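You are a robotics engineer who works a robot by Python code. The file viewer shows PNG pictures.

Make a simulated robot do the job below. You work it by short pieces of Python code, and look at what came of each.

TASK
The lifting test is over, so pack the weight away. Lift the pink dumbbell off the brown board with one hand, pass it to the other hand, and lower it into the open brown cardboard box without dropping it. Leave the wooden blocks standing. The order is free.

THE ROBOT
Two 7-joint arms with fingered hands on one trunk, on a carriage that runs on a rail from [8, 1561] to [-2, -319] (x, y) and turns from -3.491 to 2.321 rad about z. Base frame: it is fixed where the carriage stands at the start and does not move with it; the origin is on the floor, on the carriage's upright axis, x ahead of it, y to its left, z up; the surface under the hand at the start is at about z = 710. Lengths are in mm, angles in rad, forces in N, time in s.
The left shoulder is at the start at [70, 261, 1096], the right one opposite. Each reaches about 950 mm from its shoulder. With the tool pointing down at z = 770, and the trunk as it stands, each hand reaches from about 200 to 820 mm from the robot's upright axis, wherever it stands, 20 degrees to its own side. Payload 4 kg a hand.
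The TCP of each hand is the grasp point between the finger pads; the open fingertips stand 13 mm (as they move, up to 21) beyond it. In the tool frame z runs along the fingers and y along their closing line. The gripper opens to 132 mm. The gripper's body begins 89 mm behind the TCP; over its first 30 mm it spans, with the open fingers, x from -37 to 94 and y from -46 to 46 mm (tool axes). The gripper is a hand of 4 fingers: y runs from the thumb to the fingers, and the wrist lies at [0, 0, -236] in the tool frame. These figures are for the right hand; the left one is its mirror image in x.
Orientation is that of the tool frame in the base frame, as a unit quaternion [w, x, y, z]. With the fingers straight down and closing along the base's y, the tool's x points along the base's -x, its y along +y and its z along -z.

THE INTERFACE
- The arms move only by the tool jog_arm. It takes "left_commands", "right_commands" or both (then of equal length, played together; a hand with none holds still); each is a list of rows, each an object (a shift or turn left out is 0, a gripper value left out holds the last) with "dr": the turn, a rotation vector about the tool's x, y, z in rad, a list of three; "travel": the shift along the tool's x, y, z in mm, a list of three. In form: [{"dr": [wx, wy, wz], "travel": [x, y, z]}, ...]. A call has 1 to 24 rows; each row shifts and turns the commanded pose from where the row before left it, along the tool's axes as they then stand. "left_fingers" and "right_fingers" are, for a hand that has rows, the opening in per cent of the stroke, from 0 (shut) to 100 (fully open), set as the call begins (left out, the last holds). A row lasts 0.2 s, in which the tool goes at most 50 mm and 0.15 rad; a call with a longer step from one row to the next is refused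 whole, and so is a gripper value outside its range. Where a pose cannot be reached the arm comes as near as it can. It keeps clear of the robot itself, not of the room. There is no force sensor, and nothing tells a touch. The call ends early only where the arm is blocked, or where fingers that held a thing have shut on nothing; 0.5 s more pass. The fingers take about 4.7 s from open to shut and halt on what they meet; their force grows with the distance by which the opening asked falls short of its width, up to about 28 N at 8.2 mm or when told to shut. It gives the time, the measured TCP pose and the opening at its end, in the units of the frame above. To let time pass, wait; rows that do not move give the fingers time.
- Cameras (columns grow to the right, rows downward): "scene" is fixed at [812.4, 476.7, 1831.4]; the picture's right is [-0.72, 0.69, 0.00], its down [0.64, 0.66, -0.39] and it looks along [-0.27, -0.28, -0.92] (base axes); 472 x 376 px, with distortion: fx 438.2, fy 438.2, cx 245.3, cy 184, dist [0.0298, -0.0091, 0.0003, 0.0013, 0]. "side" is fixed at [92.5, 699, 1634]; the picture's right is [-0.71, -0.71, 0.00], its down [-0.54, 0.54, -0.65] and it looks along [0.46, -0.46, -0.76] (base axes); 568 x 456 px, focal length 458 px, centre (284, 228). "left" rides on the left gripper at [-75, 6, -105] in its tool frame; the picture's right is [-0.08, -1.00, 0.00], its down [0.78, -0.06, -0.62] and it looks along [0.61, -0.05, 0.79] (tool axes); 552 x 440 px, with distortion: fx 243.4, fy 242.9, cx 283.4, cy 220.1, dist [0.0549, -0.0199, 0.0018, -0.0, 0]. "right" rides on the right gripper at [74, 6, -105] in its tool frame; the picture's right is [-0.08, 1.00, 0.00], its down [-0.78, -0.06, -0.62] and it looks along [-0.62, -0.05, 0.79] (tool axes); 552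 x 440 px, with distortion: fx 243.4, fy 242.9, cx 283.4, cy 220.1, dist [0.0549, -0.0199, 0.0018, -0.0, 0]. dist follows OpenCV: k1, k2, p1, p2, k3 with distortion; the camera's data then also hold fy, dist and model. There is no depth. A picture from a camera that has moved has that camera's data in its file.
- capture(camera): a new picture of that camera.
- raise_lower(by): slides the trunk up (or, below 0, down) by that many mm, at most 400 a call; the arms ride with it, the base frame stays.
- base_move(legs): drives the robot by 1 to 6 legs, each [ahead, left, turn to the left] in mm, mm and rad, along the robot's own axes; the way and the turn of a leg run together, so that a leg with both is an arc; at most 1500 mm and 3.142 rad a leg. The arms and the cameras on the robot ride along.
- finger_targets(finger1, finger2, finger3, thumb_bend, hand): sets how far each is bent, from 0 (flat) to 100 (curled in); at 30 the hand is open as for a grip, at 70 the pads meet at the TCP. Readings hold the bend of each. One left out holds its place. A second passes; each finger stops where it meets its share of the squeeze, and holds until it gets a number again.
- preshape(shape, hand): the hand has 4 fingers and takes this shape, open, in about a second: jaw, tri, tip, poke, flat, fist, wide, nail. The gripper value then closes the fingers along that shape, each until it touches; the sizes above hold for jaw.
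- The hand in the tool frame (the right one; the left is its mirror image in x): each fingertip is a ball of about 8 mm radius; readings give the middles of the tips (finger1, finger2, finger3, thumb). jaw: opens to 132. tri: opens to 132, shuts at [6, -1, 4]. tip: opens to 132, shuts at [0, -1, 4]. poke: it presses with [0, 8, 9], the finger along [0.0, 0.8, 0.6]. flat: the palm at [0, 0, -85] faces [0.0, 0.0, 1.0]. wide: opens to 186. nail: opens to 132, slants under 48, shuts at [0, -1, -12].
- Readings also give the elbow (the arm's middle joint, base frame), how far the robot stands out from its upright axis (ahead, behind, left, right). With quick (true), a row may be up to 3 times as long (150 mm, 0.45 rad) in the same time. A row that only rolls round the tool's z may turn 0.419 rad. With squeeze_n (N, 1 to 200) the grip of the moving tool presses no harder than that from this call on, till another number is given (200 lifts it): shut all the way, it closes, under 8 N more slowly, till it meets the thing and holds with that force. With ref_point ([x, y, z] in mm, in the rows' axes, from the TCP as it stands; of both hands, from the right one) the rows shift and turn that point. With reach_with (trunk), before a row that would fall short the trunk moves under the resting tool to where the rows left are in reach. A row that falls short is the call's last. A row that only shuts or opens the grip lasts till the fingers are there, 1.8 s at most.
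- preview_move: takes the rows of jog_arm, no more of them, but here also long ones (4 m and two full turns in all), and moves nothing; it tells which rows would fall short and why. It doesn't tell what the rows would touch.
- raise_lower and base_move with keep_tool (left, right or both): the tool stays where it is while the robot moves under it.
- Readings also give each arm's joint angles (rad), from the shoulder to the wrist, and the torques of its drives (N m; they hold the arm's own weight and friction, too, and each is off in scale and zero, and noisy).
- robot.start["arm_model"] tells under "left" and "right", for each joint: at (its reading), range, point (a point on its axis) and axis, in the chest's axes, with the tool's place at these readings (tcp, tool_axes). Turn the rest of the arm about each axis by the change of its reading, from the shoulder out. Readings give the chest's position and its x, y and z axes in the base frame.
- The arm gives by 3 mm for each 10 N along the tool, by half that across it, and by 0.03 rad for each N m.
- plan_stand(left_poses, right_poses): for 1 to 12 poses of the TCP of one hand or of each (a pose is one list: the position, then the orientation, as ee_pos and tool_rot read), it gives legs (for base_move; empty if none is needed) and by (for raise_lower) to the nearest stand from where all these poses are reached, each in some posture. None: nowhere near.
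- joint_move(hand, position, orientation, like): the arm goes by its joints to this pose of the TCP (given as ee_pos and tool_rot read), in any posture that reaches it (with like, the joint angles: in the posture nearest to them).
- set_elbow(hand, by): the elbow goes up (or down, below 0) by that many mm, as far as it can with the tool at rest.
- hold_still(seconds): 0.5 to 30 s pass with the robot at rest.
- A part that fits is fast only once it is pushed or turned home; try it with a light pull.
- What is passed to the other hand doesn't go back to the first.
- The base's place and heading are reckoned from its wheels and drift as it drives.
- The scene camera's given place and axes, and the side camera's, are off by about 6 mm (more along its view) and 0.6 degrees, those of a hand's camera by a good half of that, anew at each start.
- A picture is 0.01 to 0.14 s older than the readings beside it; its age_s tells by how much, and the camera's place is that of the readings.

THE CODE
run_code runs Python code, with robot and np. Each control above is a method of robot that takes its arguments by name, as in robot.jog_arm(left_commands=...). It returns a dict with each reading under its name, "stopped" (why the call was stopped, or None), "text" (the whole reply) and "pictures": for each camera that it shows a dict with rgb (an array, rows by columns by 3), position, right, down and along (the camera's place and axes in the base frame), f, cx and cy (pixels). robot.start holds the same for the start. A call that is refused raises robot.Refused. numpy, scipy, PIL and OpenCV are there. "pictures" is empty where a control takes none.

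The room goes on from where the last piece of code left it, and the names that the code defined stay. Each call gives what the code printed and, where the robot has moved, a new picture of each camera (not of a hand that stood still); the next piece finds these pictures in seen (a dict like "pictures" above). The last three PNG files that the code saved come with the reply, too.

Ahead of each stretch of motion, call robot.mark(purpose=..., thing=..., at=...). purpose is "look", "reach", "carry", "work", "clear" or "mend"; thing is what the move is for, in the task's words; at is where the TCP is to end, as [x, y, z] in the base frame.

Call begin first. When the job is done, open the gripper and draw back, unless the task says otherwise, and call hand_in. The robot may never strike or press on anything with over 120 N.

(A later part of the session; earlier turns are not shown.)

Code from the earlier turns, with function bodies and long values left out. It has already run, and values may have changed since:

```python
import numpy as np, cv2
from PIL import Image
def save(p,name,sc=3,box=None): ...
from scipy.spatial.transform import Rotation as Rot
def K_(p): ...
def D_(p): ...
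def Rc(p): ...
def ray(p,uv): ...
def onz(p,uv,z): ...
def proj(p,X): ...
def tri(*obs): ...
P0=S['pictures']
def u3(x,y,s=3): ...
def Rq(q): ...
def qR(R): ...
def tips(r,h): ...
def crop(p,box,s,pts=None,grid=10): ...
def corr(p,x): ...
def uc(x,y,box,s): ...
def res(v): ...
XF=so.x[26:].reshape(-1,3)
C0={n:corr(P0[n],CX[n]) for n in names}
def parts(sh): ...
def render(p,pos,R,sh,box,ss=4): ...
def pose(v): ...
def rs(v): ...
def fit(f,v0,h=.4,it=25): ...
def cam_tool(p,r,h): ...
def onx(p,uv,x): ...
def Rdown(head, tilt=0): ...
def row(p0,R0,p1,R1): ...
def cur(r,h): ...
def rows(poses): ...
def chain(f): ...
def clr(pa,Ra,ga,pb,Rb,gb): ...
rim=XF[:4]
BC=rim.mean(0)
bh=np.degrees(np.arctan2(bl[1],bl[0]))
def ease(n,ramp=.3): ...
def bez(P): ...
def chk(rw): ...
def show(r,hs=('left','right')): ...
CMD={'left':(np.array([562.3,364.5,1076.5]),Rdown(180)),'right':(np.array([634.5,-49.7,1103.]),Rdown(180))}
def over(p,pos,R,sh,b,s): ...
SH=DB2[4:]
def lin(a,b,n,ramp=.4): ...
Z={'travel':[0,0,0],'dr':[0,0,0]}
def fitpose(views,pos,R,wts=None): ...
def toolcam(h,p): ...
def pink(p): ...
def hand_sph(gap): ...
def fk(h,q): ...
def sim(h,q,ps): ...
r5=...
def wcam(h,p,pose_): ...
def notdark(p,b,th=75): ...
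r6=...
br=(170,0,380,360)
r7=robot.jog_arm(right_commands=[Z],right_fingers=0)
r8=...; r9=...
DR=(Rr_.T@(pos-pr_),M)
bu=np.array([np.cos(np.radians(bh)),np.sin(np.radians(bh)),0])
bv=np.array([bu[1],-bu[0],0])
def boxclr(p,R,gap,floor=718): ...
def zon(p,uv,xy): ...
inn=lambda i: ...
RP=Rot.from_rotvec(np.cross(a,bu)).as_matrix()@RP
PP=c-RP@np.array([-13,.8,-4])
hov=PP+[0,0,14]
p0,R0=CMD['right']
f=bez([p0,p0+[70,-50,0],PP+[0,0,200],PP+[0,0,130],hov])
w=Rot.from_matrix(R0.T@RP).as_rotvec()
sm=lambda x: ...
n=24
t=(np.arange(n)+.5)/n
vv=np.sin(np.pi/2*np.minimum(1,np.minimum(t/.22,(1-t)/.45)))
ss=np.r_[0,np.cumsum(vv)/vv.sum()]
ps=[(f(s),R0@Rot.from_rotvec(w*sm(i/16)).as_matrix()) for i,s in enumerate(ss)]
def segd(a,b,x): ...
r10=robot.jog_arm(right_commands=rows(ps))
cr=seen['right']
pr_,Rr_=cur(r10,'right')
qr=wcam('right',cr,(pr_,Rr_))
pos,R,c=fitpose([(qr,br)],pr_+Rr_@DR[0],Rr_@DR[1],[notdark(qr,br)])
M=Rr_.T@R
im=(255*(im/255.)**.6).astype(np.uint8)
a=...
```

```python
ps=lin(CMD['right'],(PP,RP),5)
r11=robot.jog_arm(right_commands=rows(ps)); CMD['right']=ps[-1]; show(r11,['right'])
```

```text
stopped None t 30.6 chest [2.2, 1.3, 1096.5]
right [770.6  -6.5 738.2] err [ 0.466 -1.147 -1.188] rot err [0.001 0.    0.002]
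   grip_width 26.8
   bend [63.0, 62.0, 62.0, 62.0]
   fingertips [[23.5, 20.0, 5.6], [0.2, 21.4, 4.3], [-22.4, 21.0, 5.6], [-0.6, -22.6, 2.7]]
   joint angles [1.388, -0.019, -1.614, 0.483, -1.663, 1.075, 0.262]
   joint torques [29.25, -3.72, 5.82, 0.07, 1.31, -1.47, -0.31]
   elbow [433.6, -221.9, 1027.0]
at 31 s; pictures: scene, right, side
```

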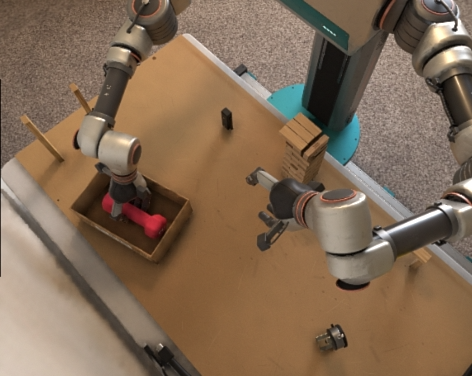

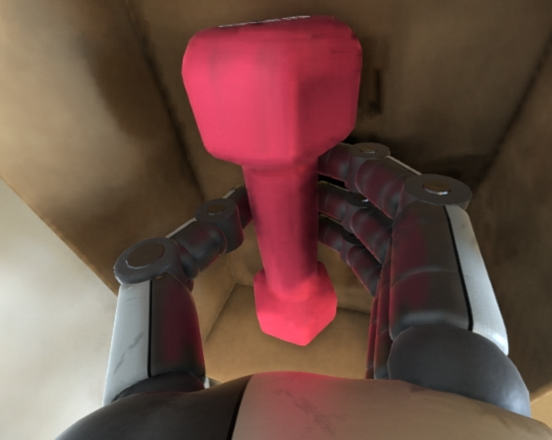

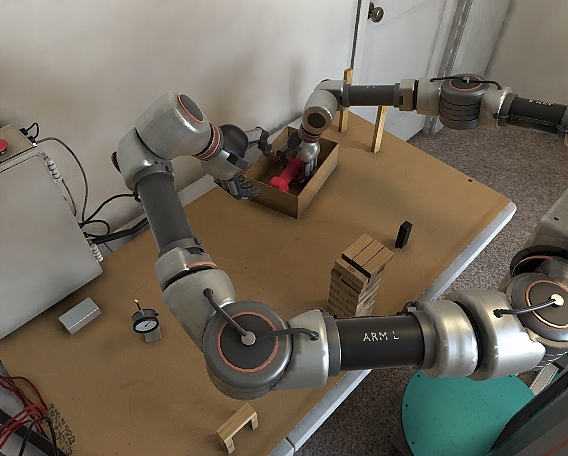

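```python
c11=seen['right']; print(fk('right',r11['right_joint angles'])[0],c11['position'],cr['position'])
for p in (cr,c11):
    q=toolcam('right',p); pos,R,c=fitpose([(q,br)],*DR,[notdark(q,br)]); m=pink(q)
    yy,xx=np.mgrid[:440,:552]
    print(pos,R[:,0],[(round(float((m[s]*xx[s]).sum()/m[s].sum()),2),round(float((m[s]*yy[s]).sum()/m[s].sum()),2),round(float(m[s].sum()))) for s in (slice(0,140),slice(280,360))])
def dtau(h,r,com):
    x,Rx,pts,axs=fk(h,r[h+'_joint angles']); return np.cross(axs,(x+Rx@com-pts)/1000)[:,2]
print('per N at handover',dtau('right',r8,DR[0]),np.array(r8['right_joint torques'])-r6['right_joint torques'])
print('per N now',dtau('right',r11,DR[0]),np.array(r11['right_joint torques'])-r10['right_joint torques'])
g=lambda p:(255*(crop(p,(130,0,480,380),3)/255.)**.55).astype(np.uint8)
Image.fromarray(np.hstack([g(cr),g(c11)])).save('a.png')
```

```text
[770.341  -6.635 739.599] [754.9 -91.1 831.3] [752.7 -90.8 844.8]
[-12.715   0.012  -6.029] [-0.999  0.01   0.05 ] [(274.14, 80.31, 19540), (296.86, 308.04, 4551)]
[-12.705   0.015  -6.258] [-0.999  0.01   0.049] [(274.04, 80.46, 19443), (298.2, 308.62, 4744)]
per N at handover [ 0.53  -0.061  0.469  0.085  0.162 -0.101  0.008] [ 3.93 -1.27  4.12  0.75  1.5  -0.87  0.17]
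per N now [ 0.695 -0.048  0.248  0.027  0.068 -0.074  0.004] [-1.74 -0.96 -0.81  0.69  0.01 -0.03  0.04]
at 31 s; pictures: none, as the robot has not moved
```

```python
PP2=PP-[0,0,3.2]; ps=lin(CMD['right'],(PP2,RP),2)
robot.mark(purpose='carry',thing='pink dumbbell',at=[float(a) for a in PP2])
r12=robot.jog_arm(right_commands=rows(ps)); CMD['right']=ps[-1]; show(r12,['right']); print(fk('right',r12['right_joint angles'])[0])
```

```text
stopped None t 31.2 chest [-1.0, -1.4, 1095.7]
right [770.3  -6.3 737.7] err [ 0.166 -0.947  1.512] rot err [0.002 0.002 0.002]
   grip_width 26.9
   bend [63.0, 63.0, 62.0, 62.0]
   fingertips [[22.9, 20.1, 3.7], [0.2, 21.4, 4.3], [-22.4, 21.0, 5.6], [-0.6, -22.6, 2.7]]
   joint angles [1.386, -0.019, -1.614, 0.483, -1.663, 1.07, 0.262]
   joint torques [26.27, -3.51, 4.88, -0.55, 1.13, -0.84, -0.33]
   elbow [437.2, -222.2, 1025.6]
[770.595  -6.066 738.566]
at 31 s; pictures: scene, side
```

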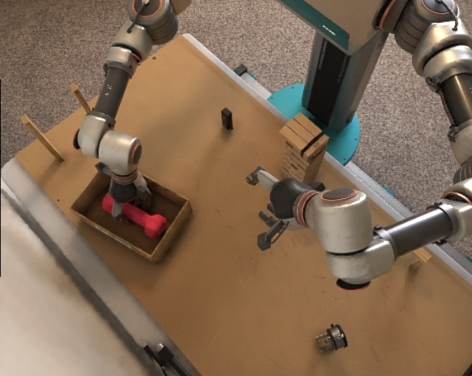

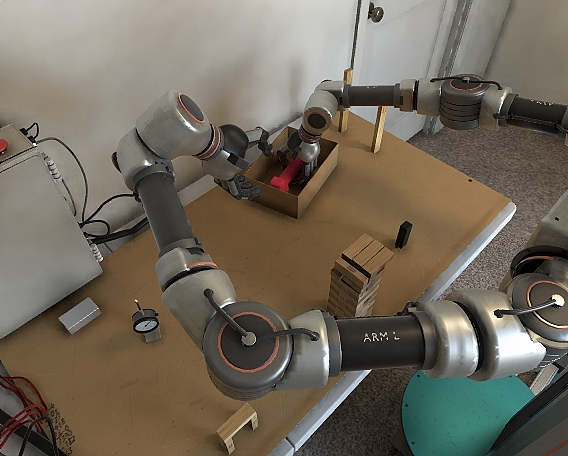

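```python
endR=PP2+np.array([-75,-25,215.])
robot.mark(purpose='clear',thing='pink dumbbell',at=[float(a) for a in endR])
r13=robot.jog_arm(right_commands=[Z],right_fingers=31); show(r13,['right'])
c13=robot.capture(camera='right')['pictures']['right']
q=toolcam('right',c13); pos,R,c=fitpose([(q,br)],*DR,[notdark(q,br)]); print(pos,R[:,0],np.degrees(np.arctan2(R[1,2],R[2,2]))-60)
f=bez([PP2,PP2-40*RP[:,2],PP2+[-8,-2,60],PP2+[-10,-3,160],endR]); ps=[(f(s),RP) for s in ease(14,.5)]
print([boxclr(*p,53)[0] for p in ps]); print([ (RP.T@(p[0]-PP2)).round(1) for p in ps[:6]])
print(robot.preview_move(right_commands=rows(ps))['text'])
```

```text
stopped None t 33.1 chest [-1.0, -1.4, 1095.6]
right [770.7  -5.7 736.2] err [ 0.566 -0.347  0.012] rot err [ 0.    -0.001  0.003]
   grip_width 41.6
   bend [58.0, 58.0, 57.0, 57.0]
   fingertips [[24.0, 28.1, 5.5], [0.1, 28.2, 4.7], [-22.6, 29.0, 5.4], [0.4, -30.0, 2.9]]
   joint angles [1.384, -0.021, -1.613, 0.478, -1.66, 1.072, 0.257]
   joint torques [25.06, -2.61, 3.87, -0.63, 0.78, -0.51, -0.31]
   elbow [433.3, -222.5, 1026.0]
[-12.772   0.295  -6.677] [-0.999  0.013  0.051] 20.848040405942058
[np.float64(12.9), np.float64(12.0), np.float64(9.7), np.float64(6.9), np.float64(8.6), np.float64(17.2), np.float64(28.3), np.float64(45.1), np.float64(61.8), np.float64(80.3), np.float64(97.7), np.float64(112.2), np.float64(122.9), np.float64(129.4), np.float64(131.6)]
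[array([0., 0., 0.]), array([-0. , -0. , -2.9]), array([ -0.1,  -0.4, -11.6]), array([ -0.5,  -1.9, -25.5]), array([ -1.2,  -5.3, -43.8]), array([ -2.2,  -9.8, -65.6])]
every row is in reach
right fingertips at the last pose, as now bent (base frame): [[677.0, -59.0, 937.0], [671.0, -37.0, 938.0], [664.0, -15.0, 939.0], [724.0, -23.0, 958.0]]
at 33 s; pictures: scene, right, side
```

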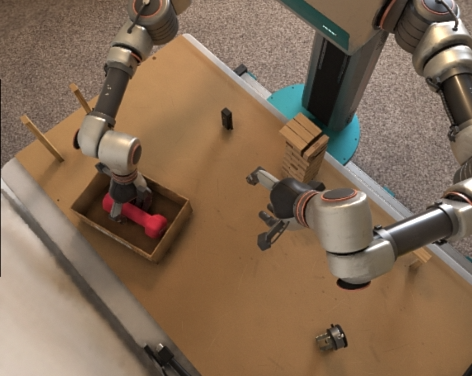

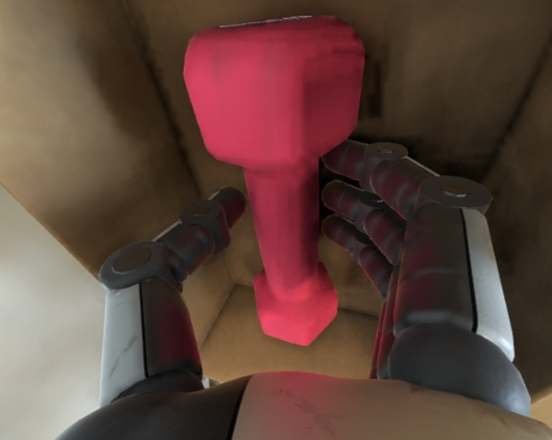

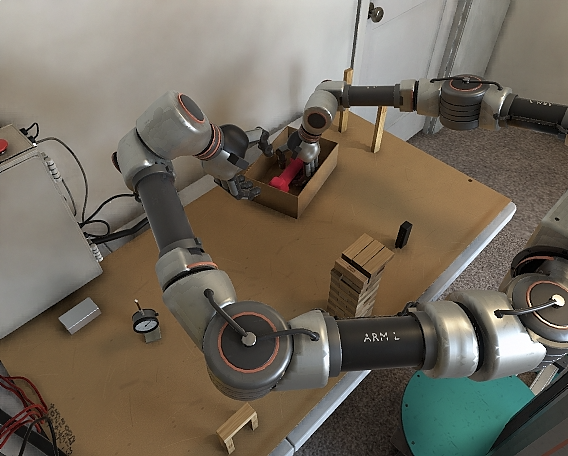

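```python
f=bez([PP2,PP2-28*RP[:,2],PP2+[0,0,55],PP2+[-5,-2,160],endR]); ps=[(f(s),RP) for s in ease(14,.5)]
cw=[boxclr(*p,49)[0] for p in ps]; print(np.array(cw)); print([ (RP.T@(p[0]-PP2)).round(1) for p in ps[:5]])
pv=robot.preview_move(right_commands=rows(ps))['text']
if pv.startswith('every row') and min(cw)>8:
    r14=robot.jog_arm(right_commands=rows(ps),right_fingers=37); CMD['right']=ps[-1]; show(r14)
```

```text
[ 13.9  13.1  11.3  10.   12.9  22.8  33.5  50.1  65.9  83.1  99.5 113.3 123.6 129.9 132. ]
[array([0., 0., 0.]), array([-0. , -0.1, -3. ]), array([ -0.1,  -1. , -11.7]), array([ -0.6,  -4.2, -25.4]), array([ -1.3,  -9. , -43.5])]
stopped None t 36.3 chest [-1.0, -1.4, 1095.6]
left [ 579.8  282.9 1056.4] err [-1.011  0.478  0.989] rot err [-0.002 -0.002  0.001]
   grip_width 52.8
   bend [54.0, 54.0, 54.0, 54.0]
   fingertips [[-23.0, 35.0, 4.5], [0.3, 34.7, 4.5], [23.6, 34.5, 5.6], [-0.8, -36.4, 4.6]]
   joint angles [1.682, 1.012, -1.445, 1.356, -0.913, 1.527, -1.157]
   joint torques [20.75, -0.49, 8.99, -1.13, 1.34, -0.08, -0.18]
   elbow [293.0, 562.5, 1123.7]
right [694.2 -30.6 951.1] err [-0.934 -0.247 -0.088] rot err [ 0.003 -0.001  0.001]
   grip_width 49.0
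   bend [55.0, 56.0, 55.0, 55.0]
   fingertips [[23.7, 31.5, 5.3], [1.0, 32.1, 4.4], [-23.1, 32.4, 4.5], [0.6, -33.6, 3.0]]
   joint angles [1.712, 0.267, -1.564, 1.11, -1.606, 1.384, 0.592]
   joint torques [24.19, -1.47, 7.15, -2.25, 0.66, -0.43, -0.46]
   elbow [432.4, -330.0, 1149.1]
at 36 s; pictures: scene, right, side
```

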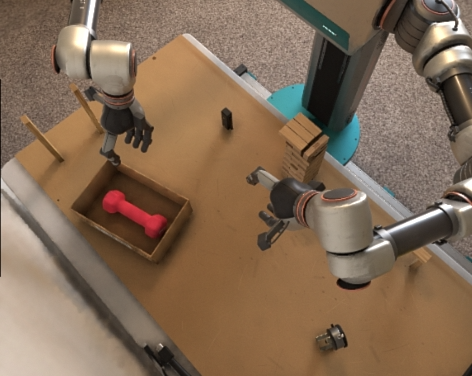

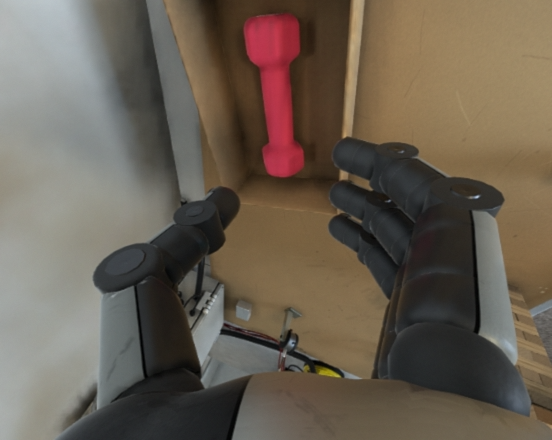

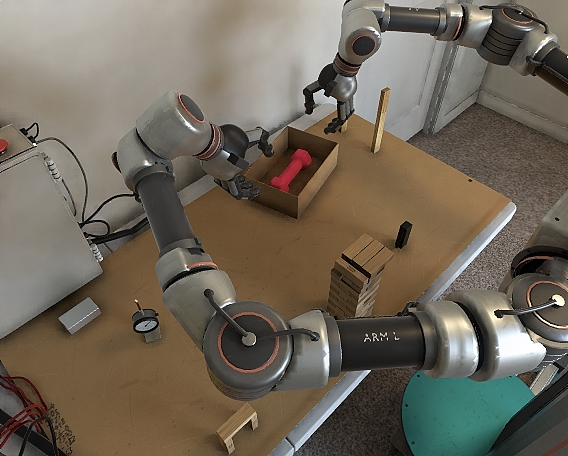

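```python
save(np.hstack([P0['scene']['rgb'],seen['scene']['rgb']]),'a.png',2)
save(np.hstack([P0['side']['rgb'],seen['side']['rgb']]),'b.png',1.7)
```

```text
at 36 s; pictures: a.png, b.png
```

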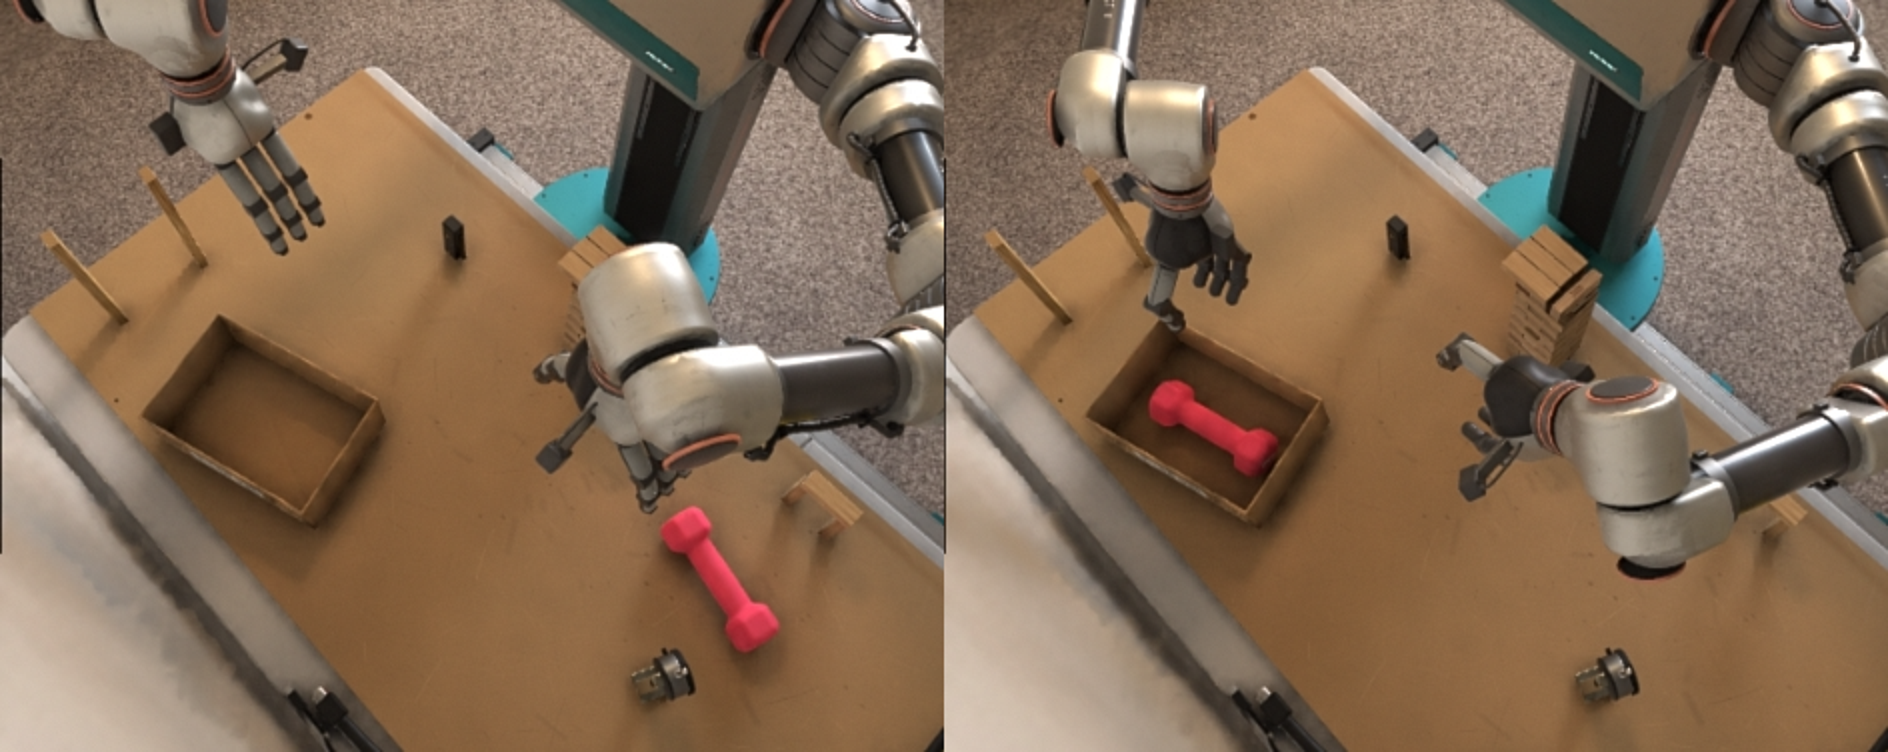

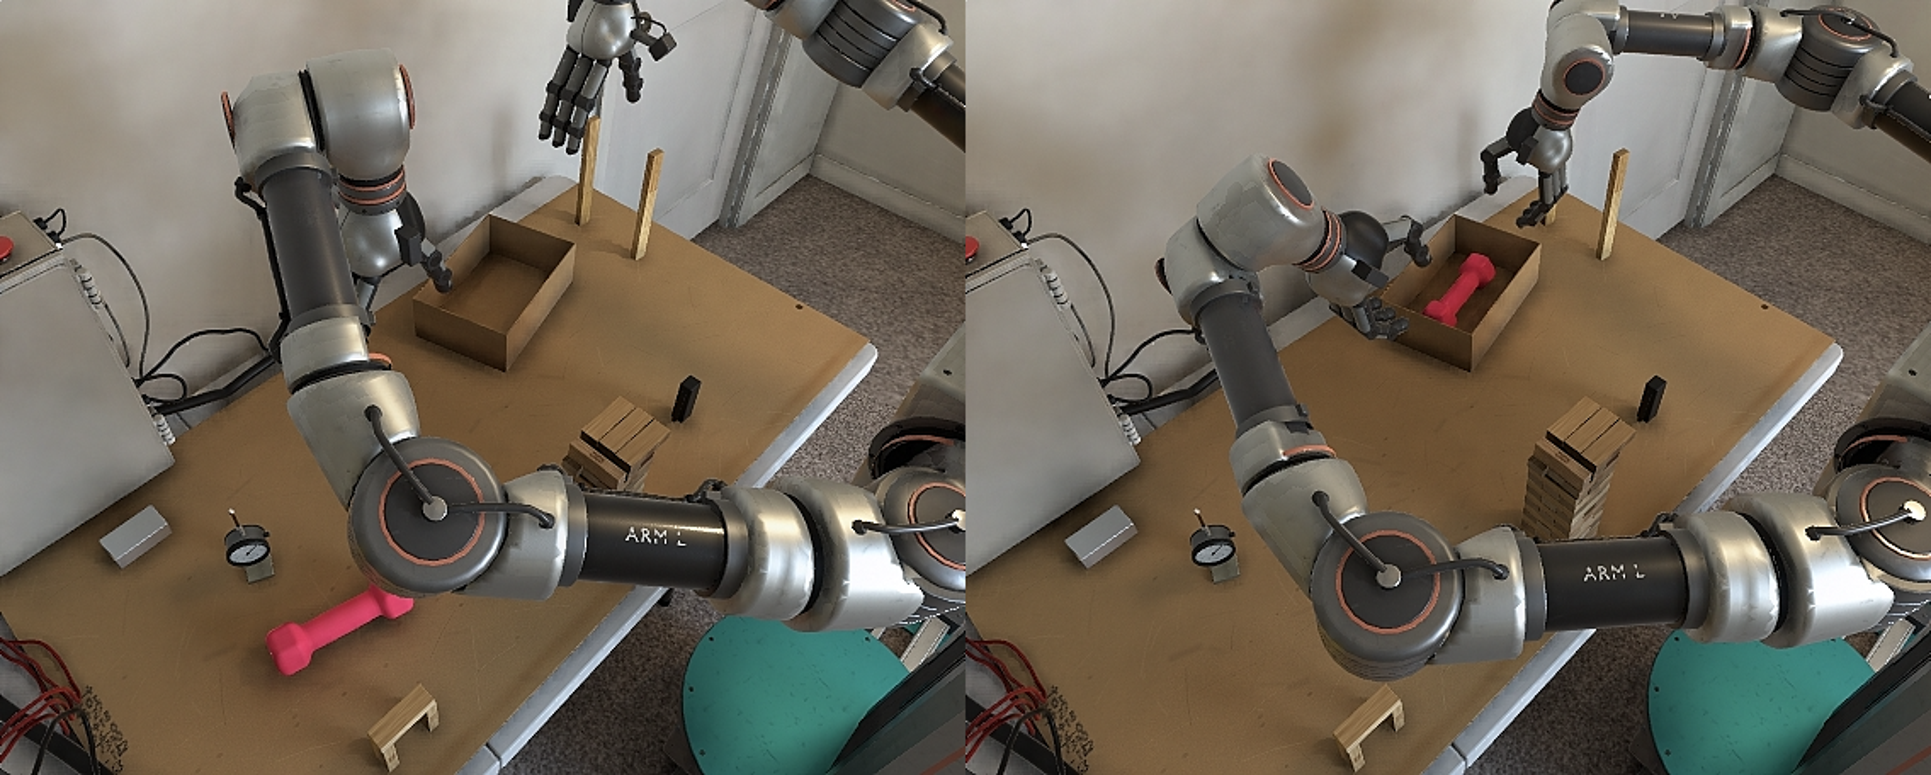

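Request:
hand_in()

```text
Handed in.
```

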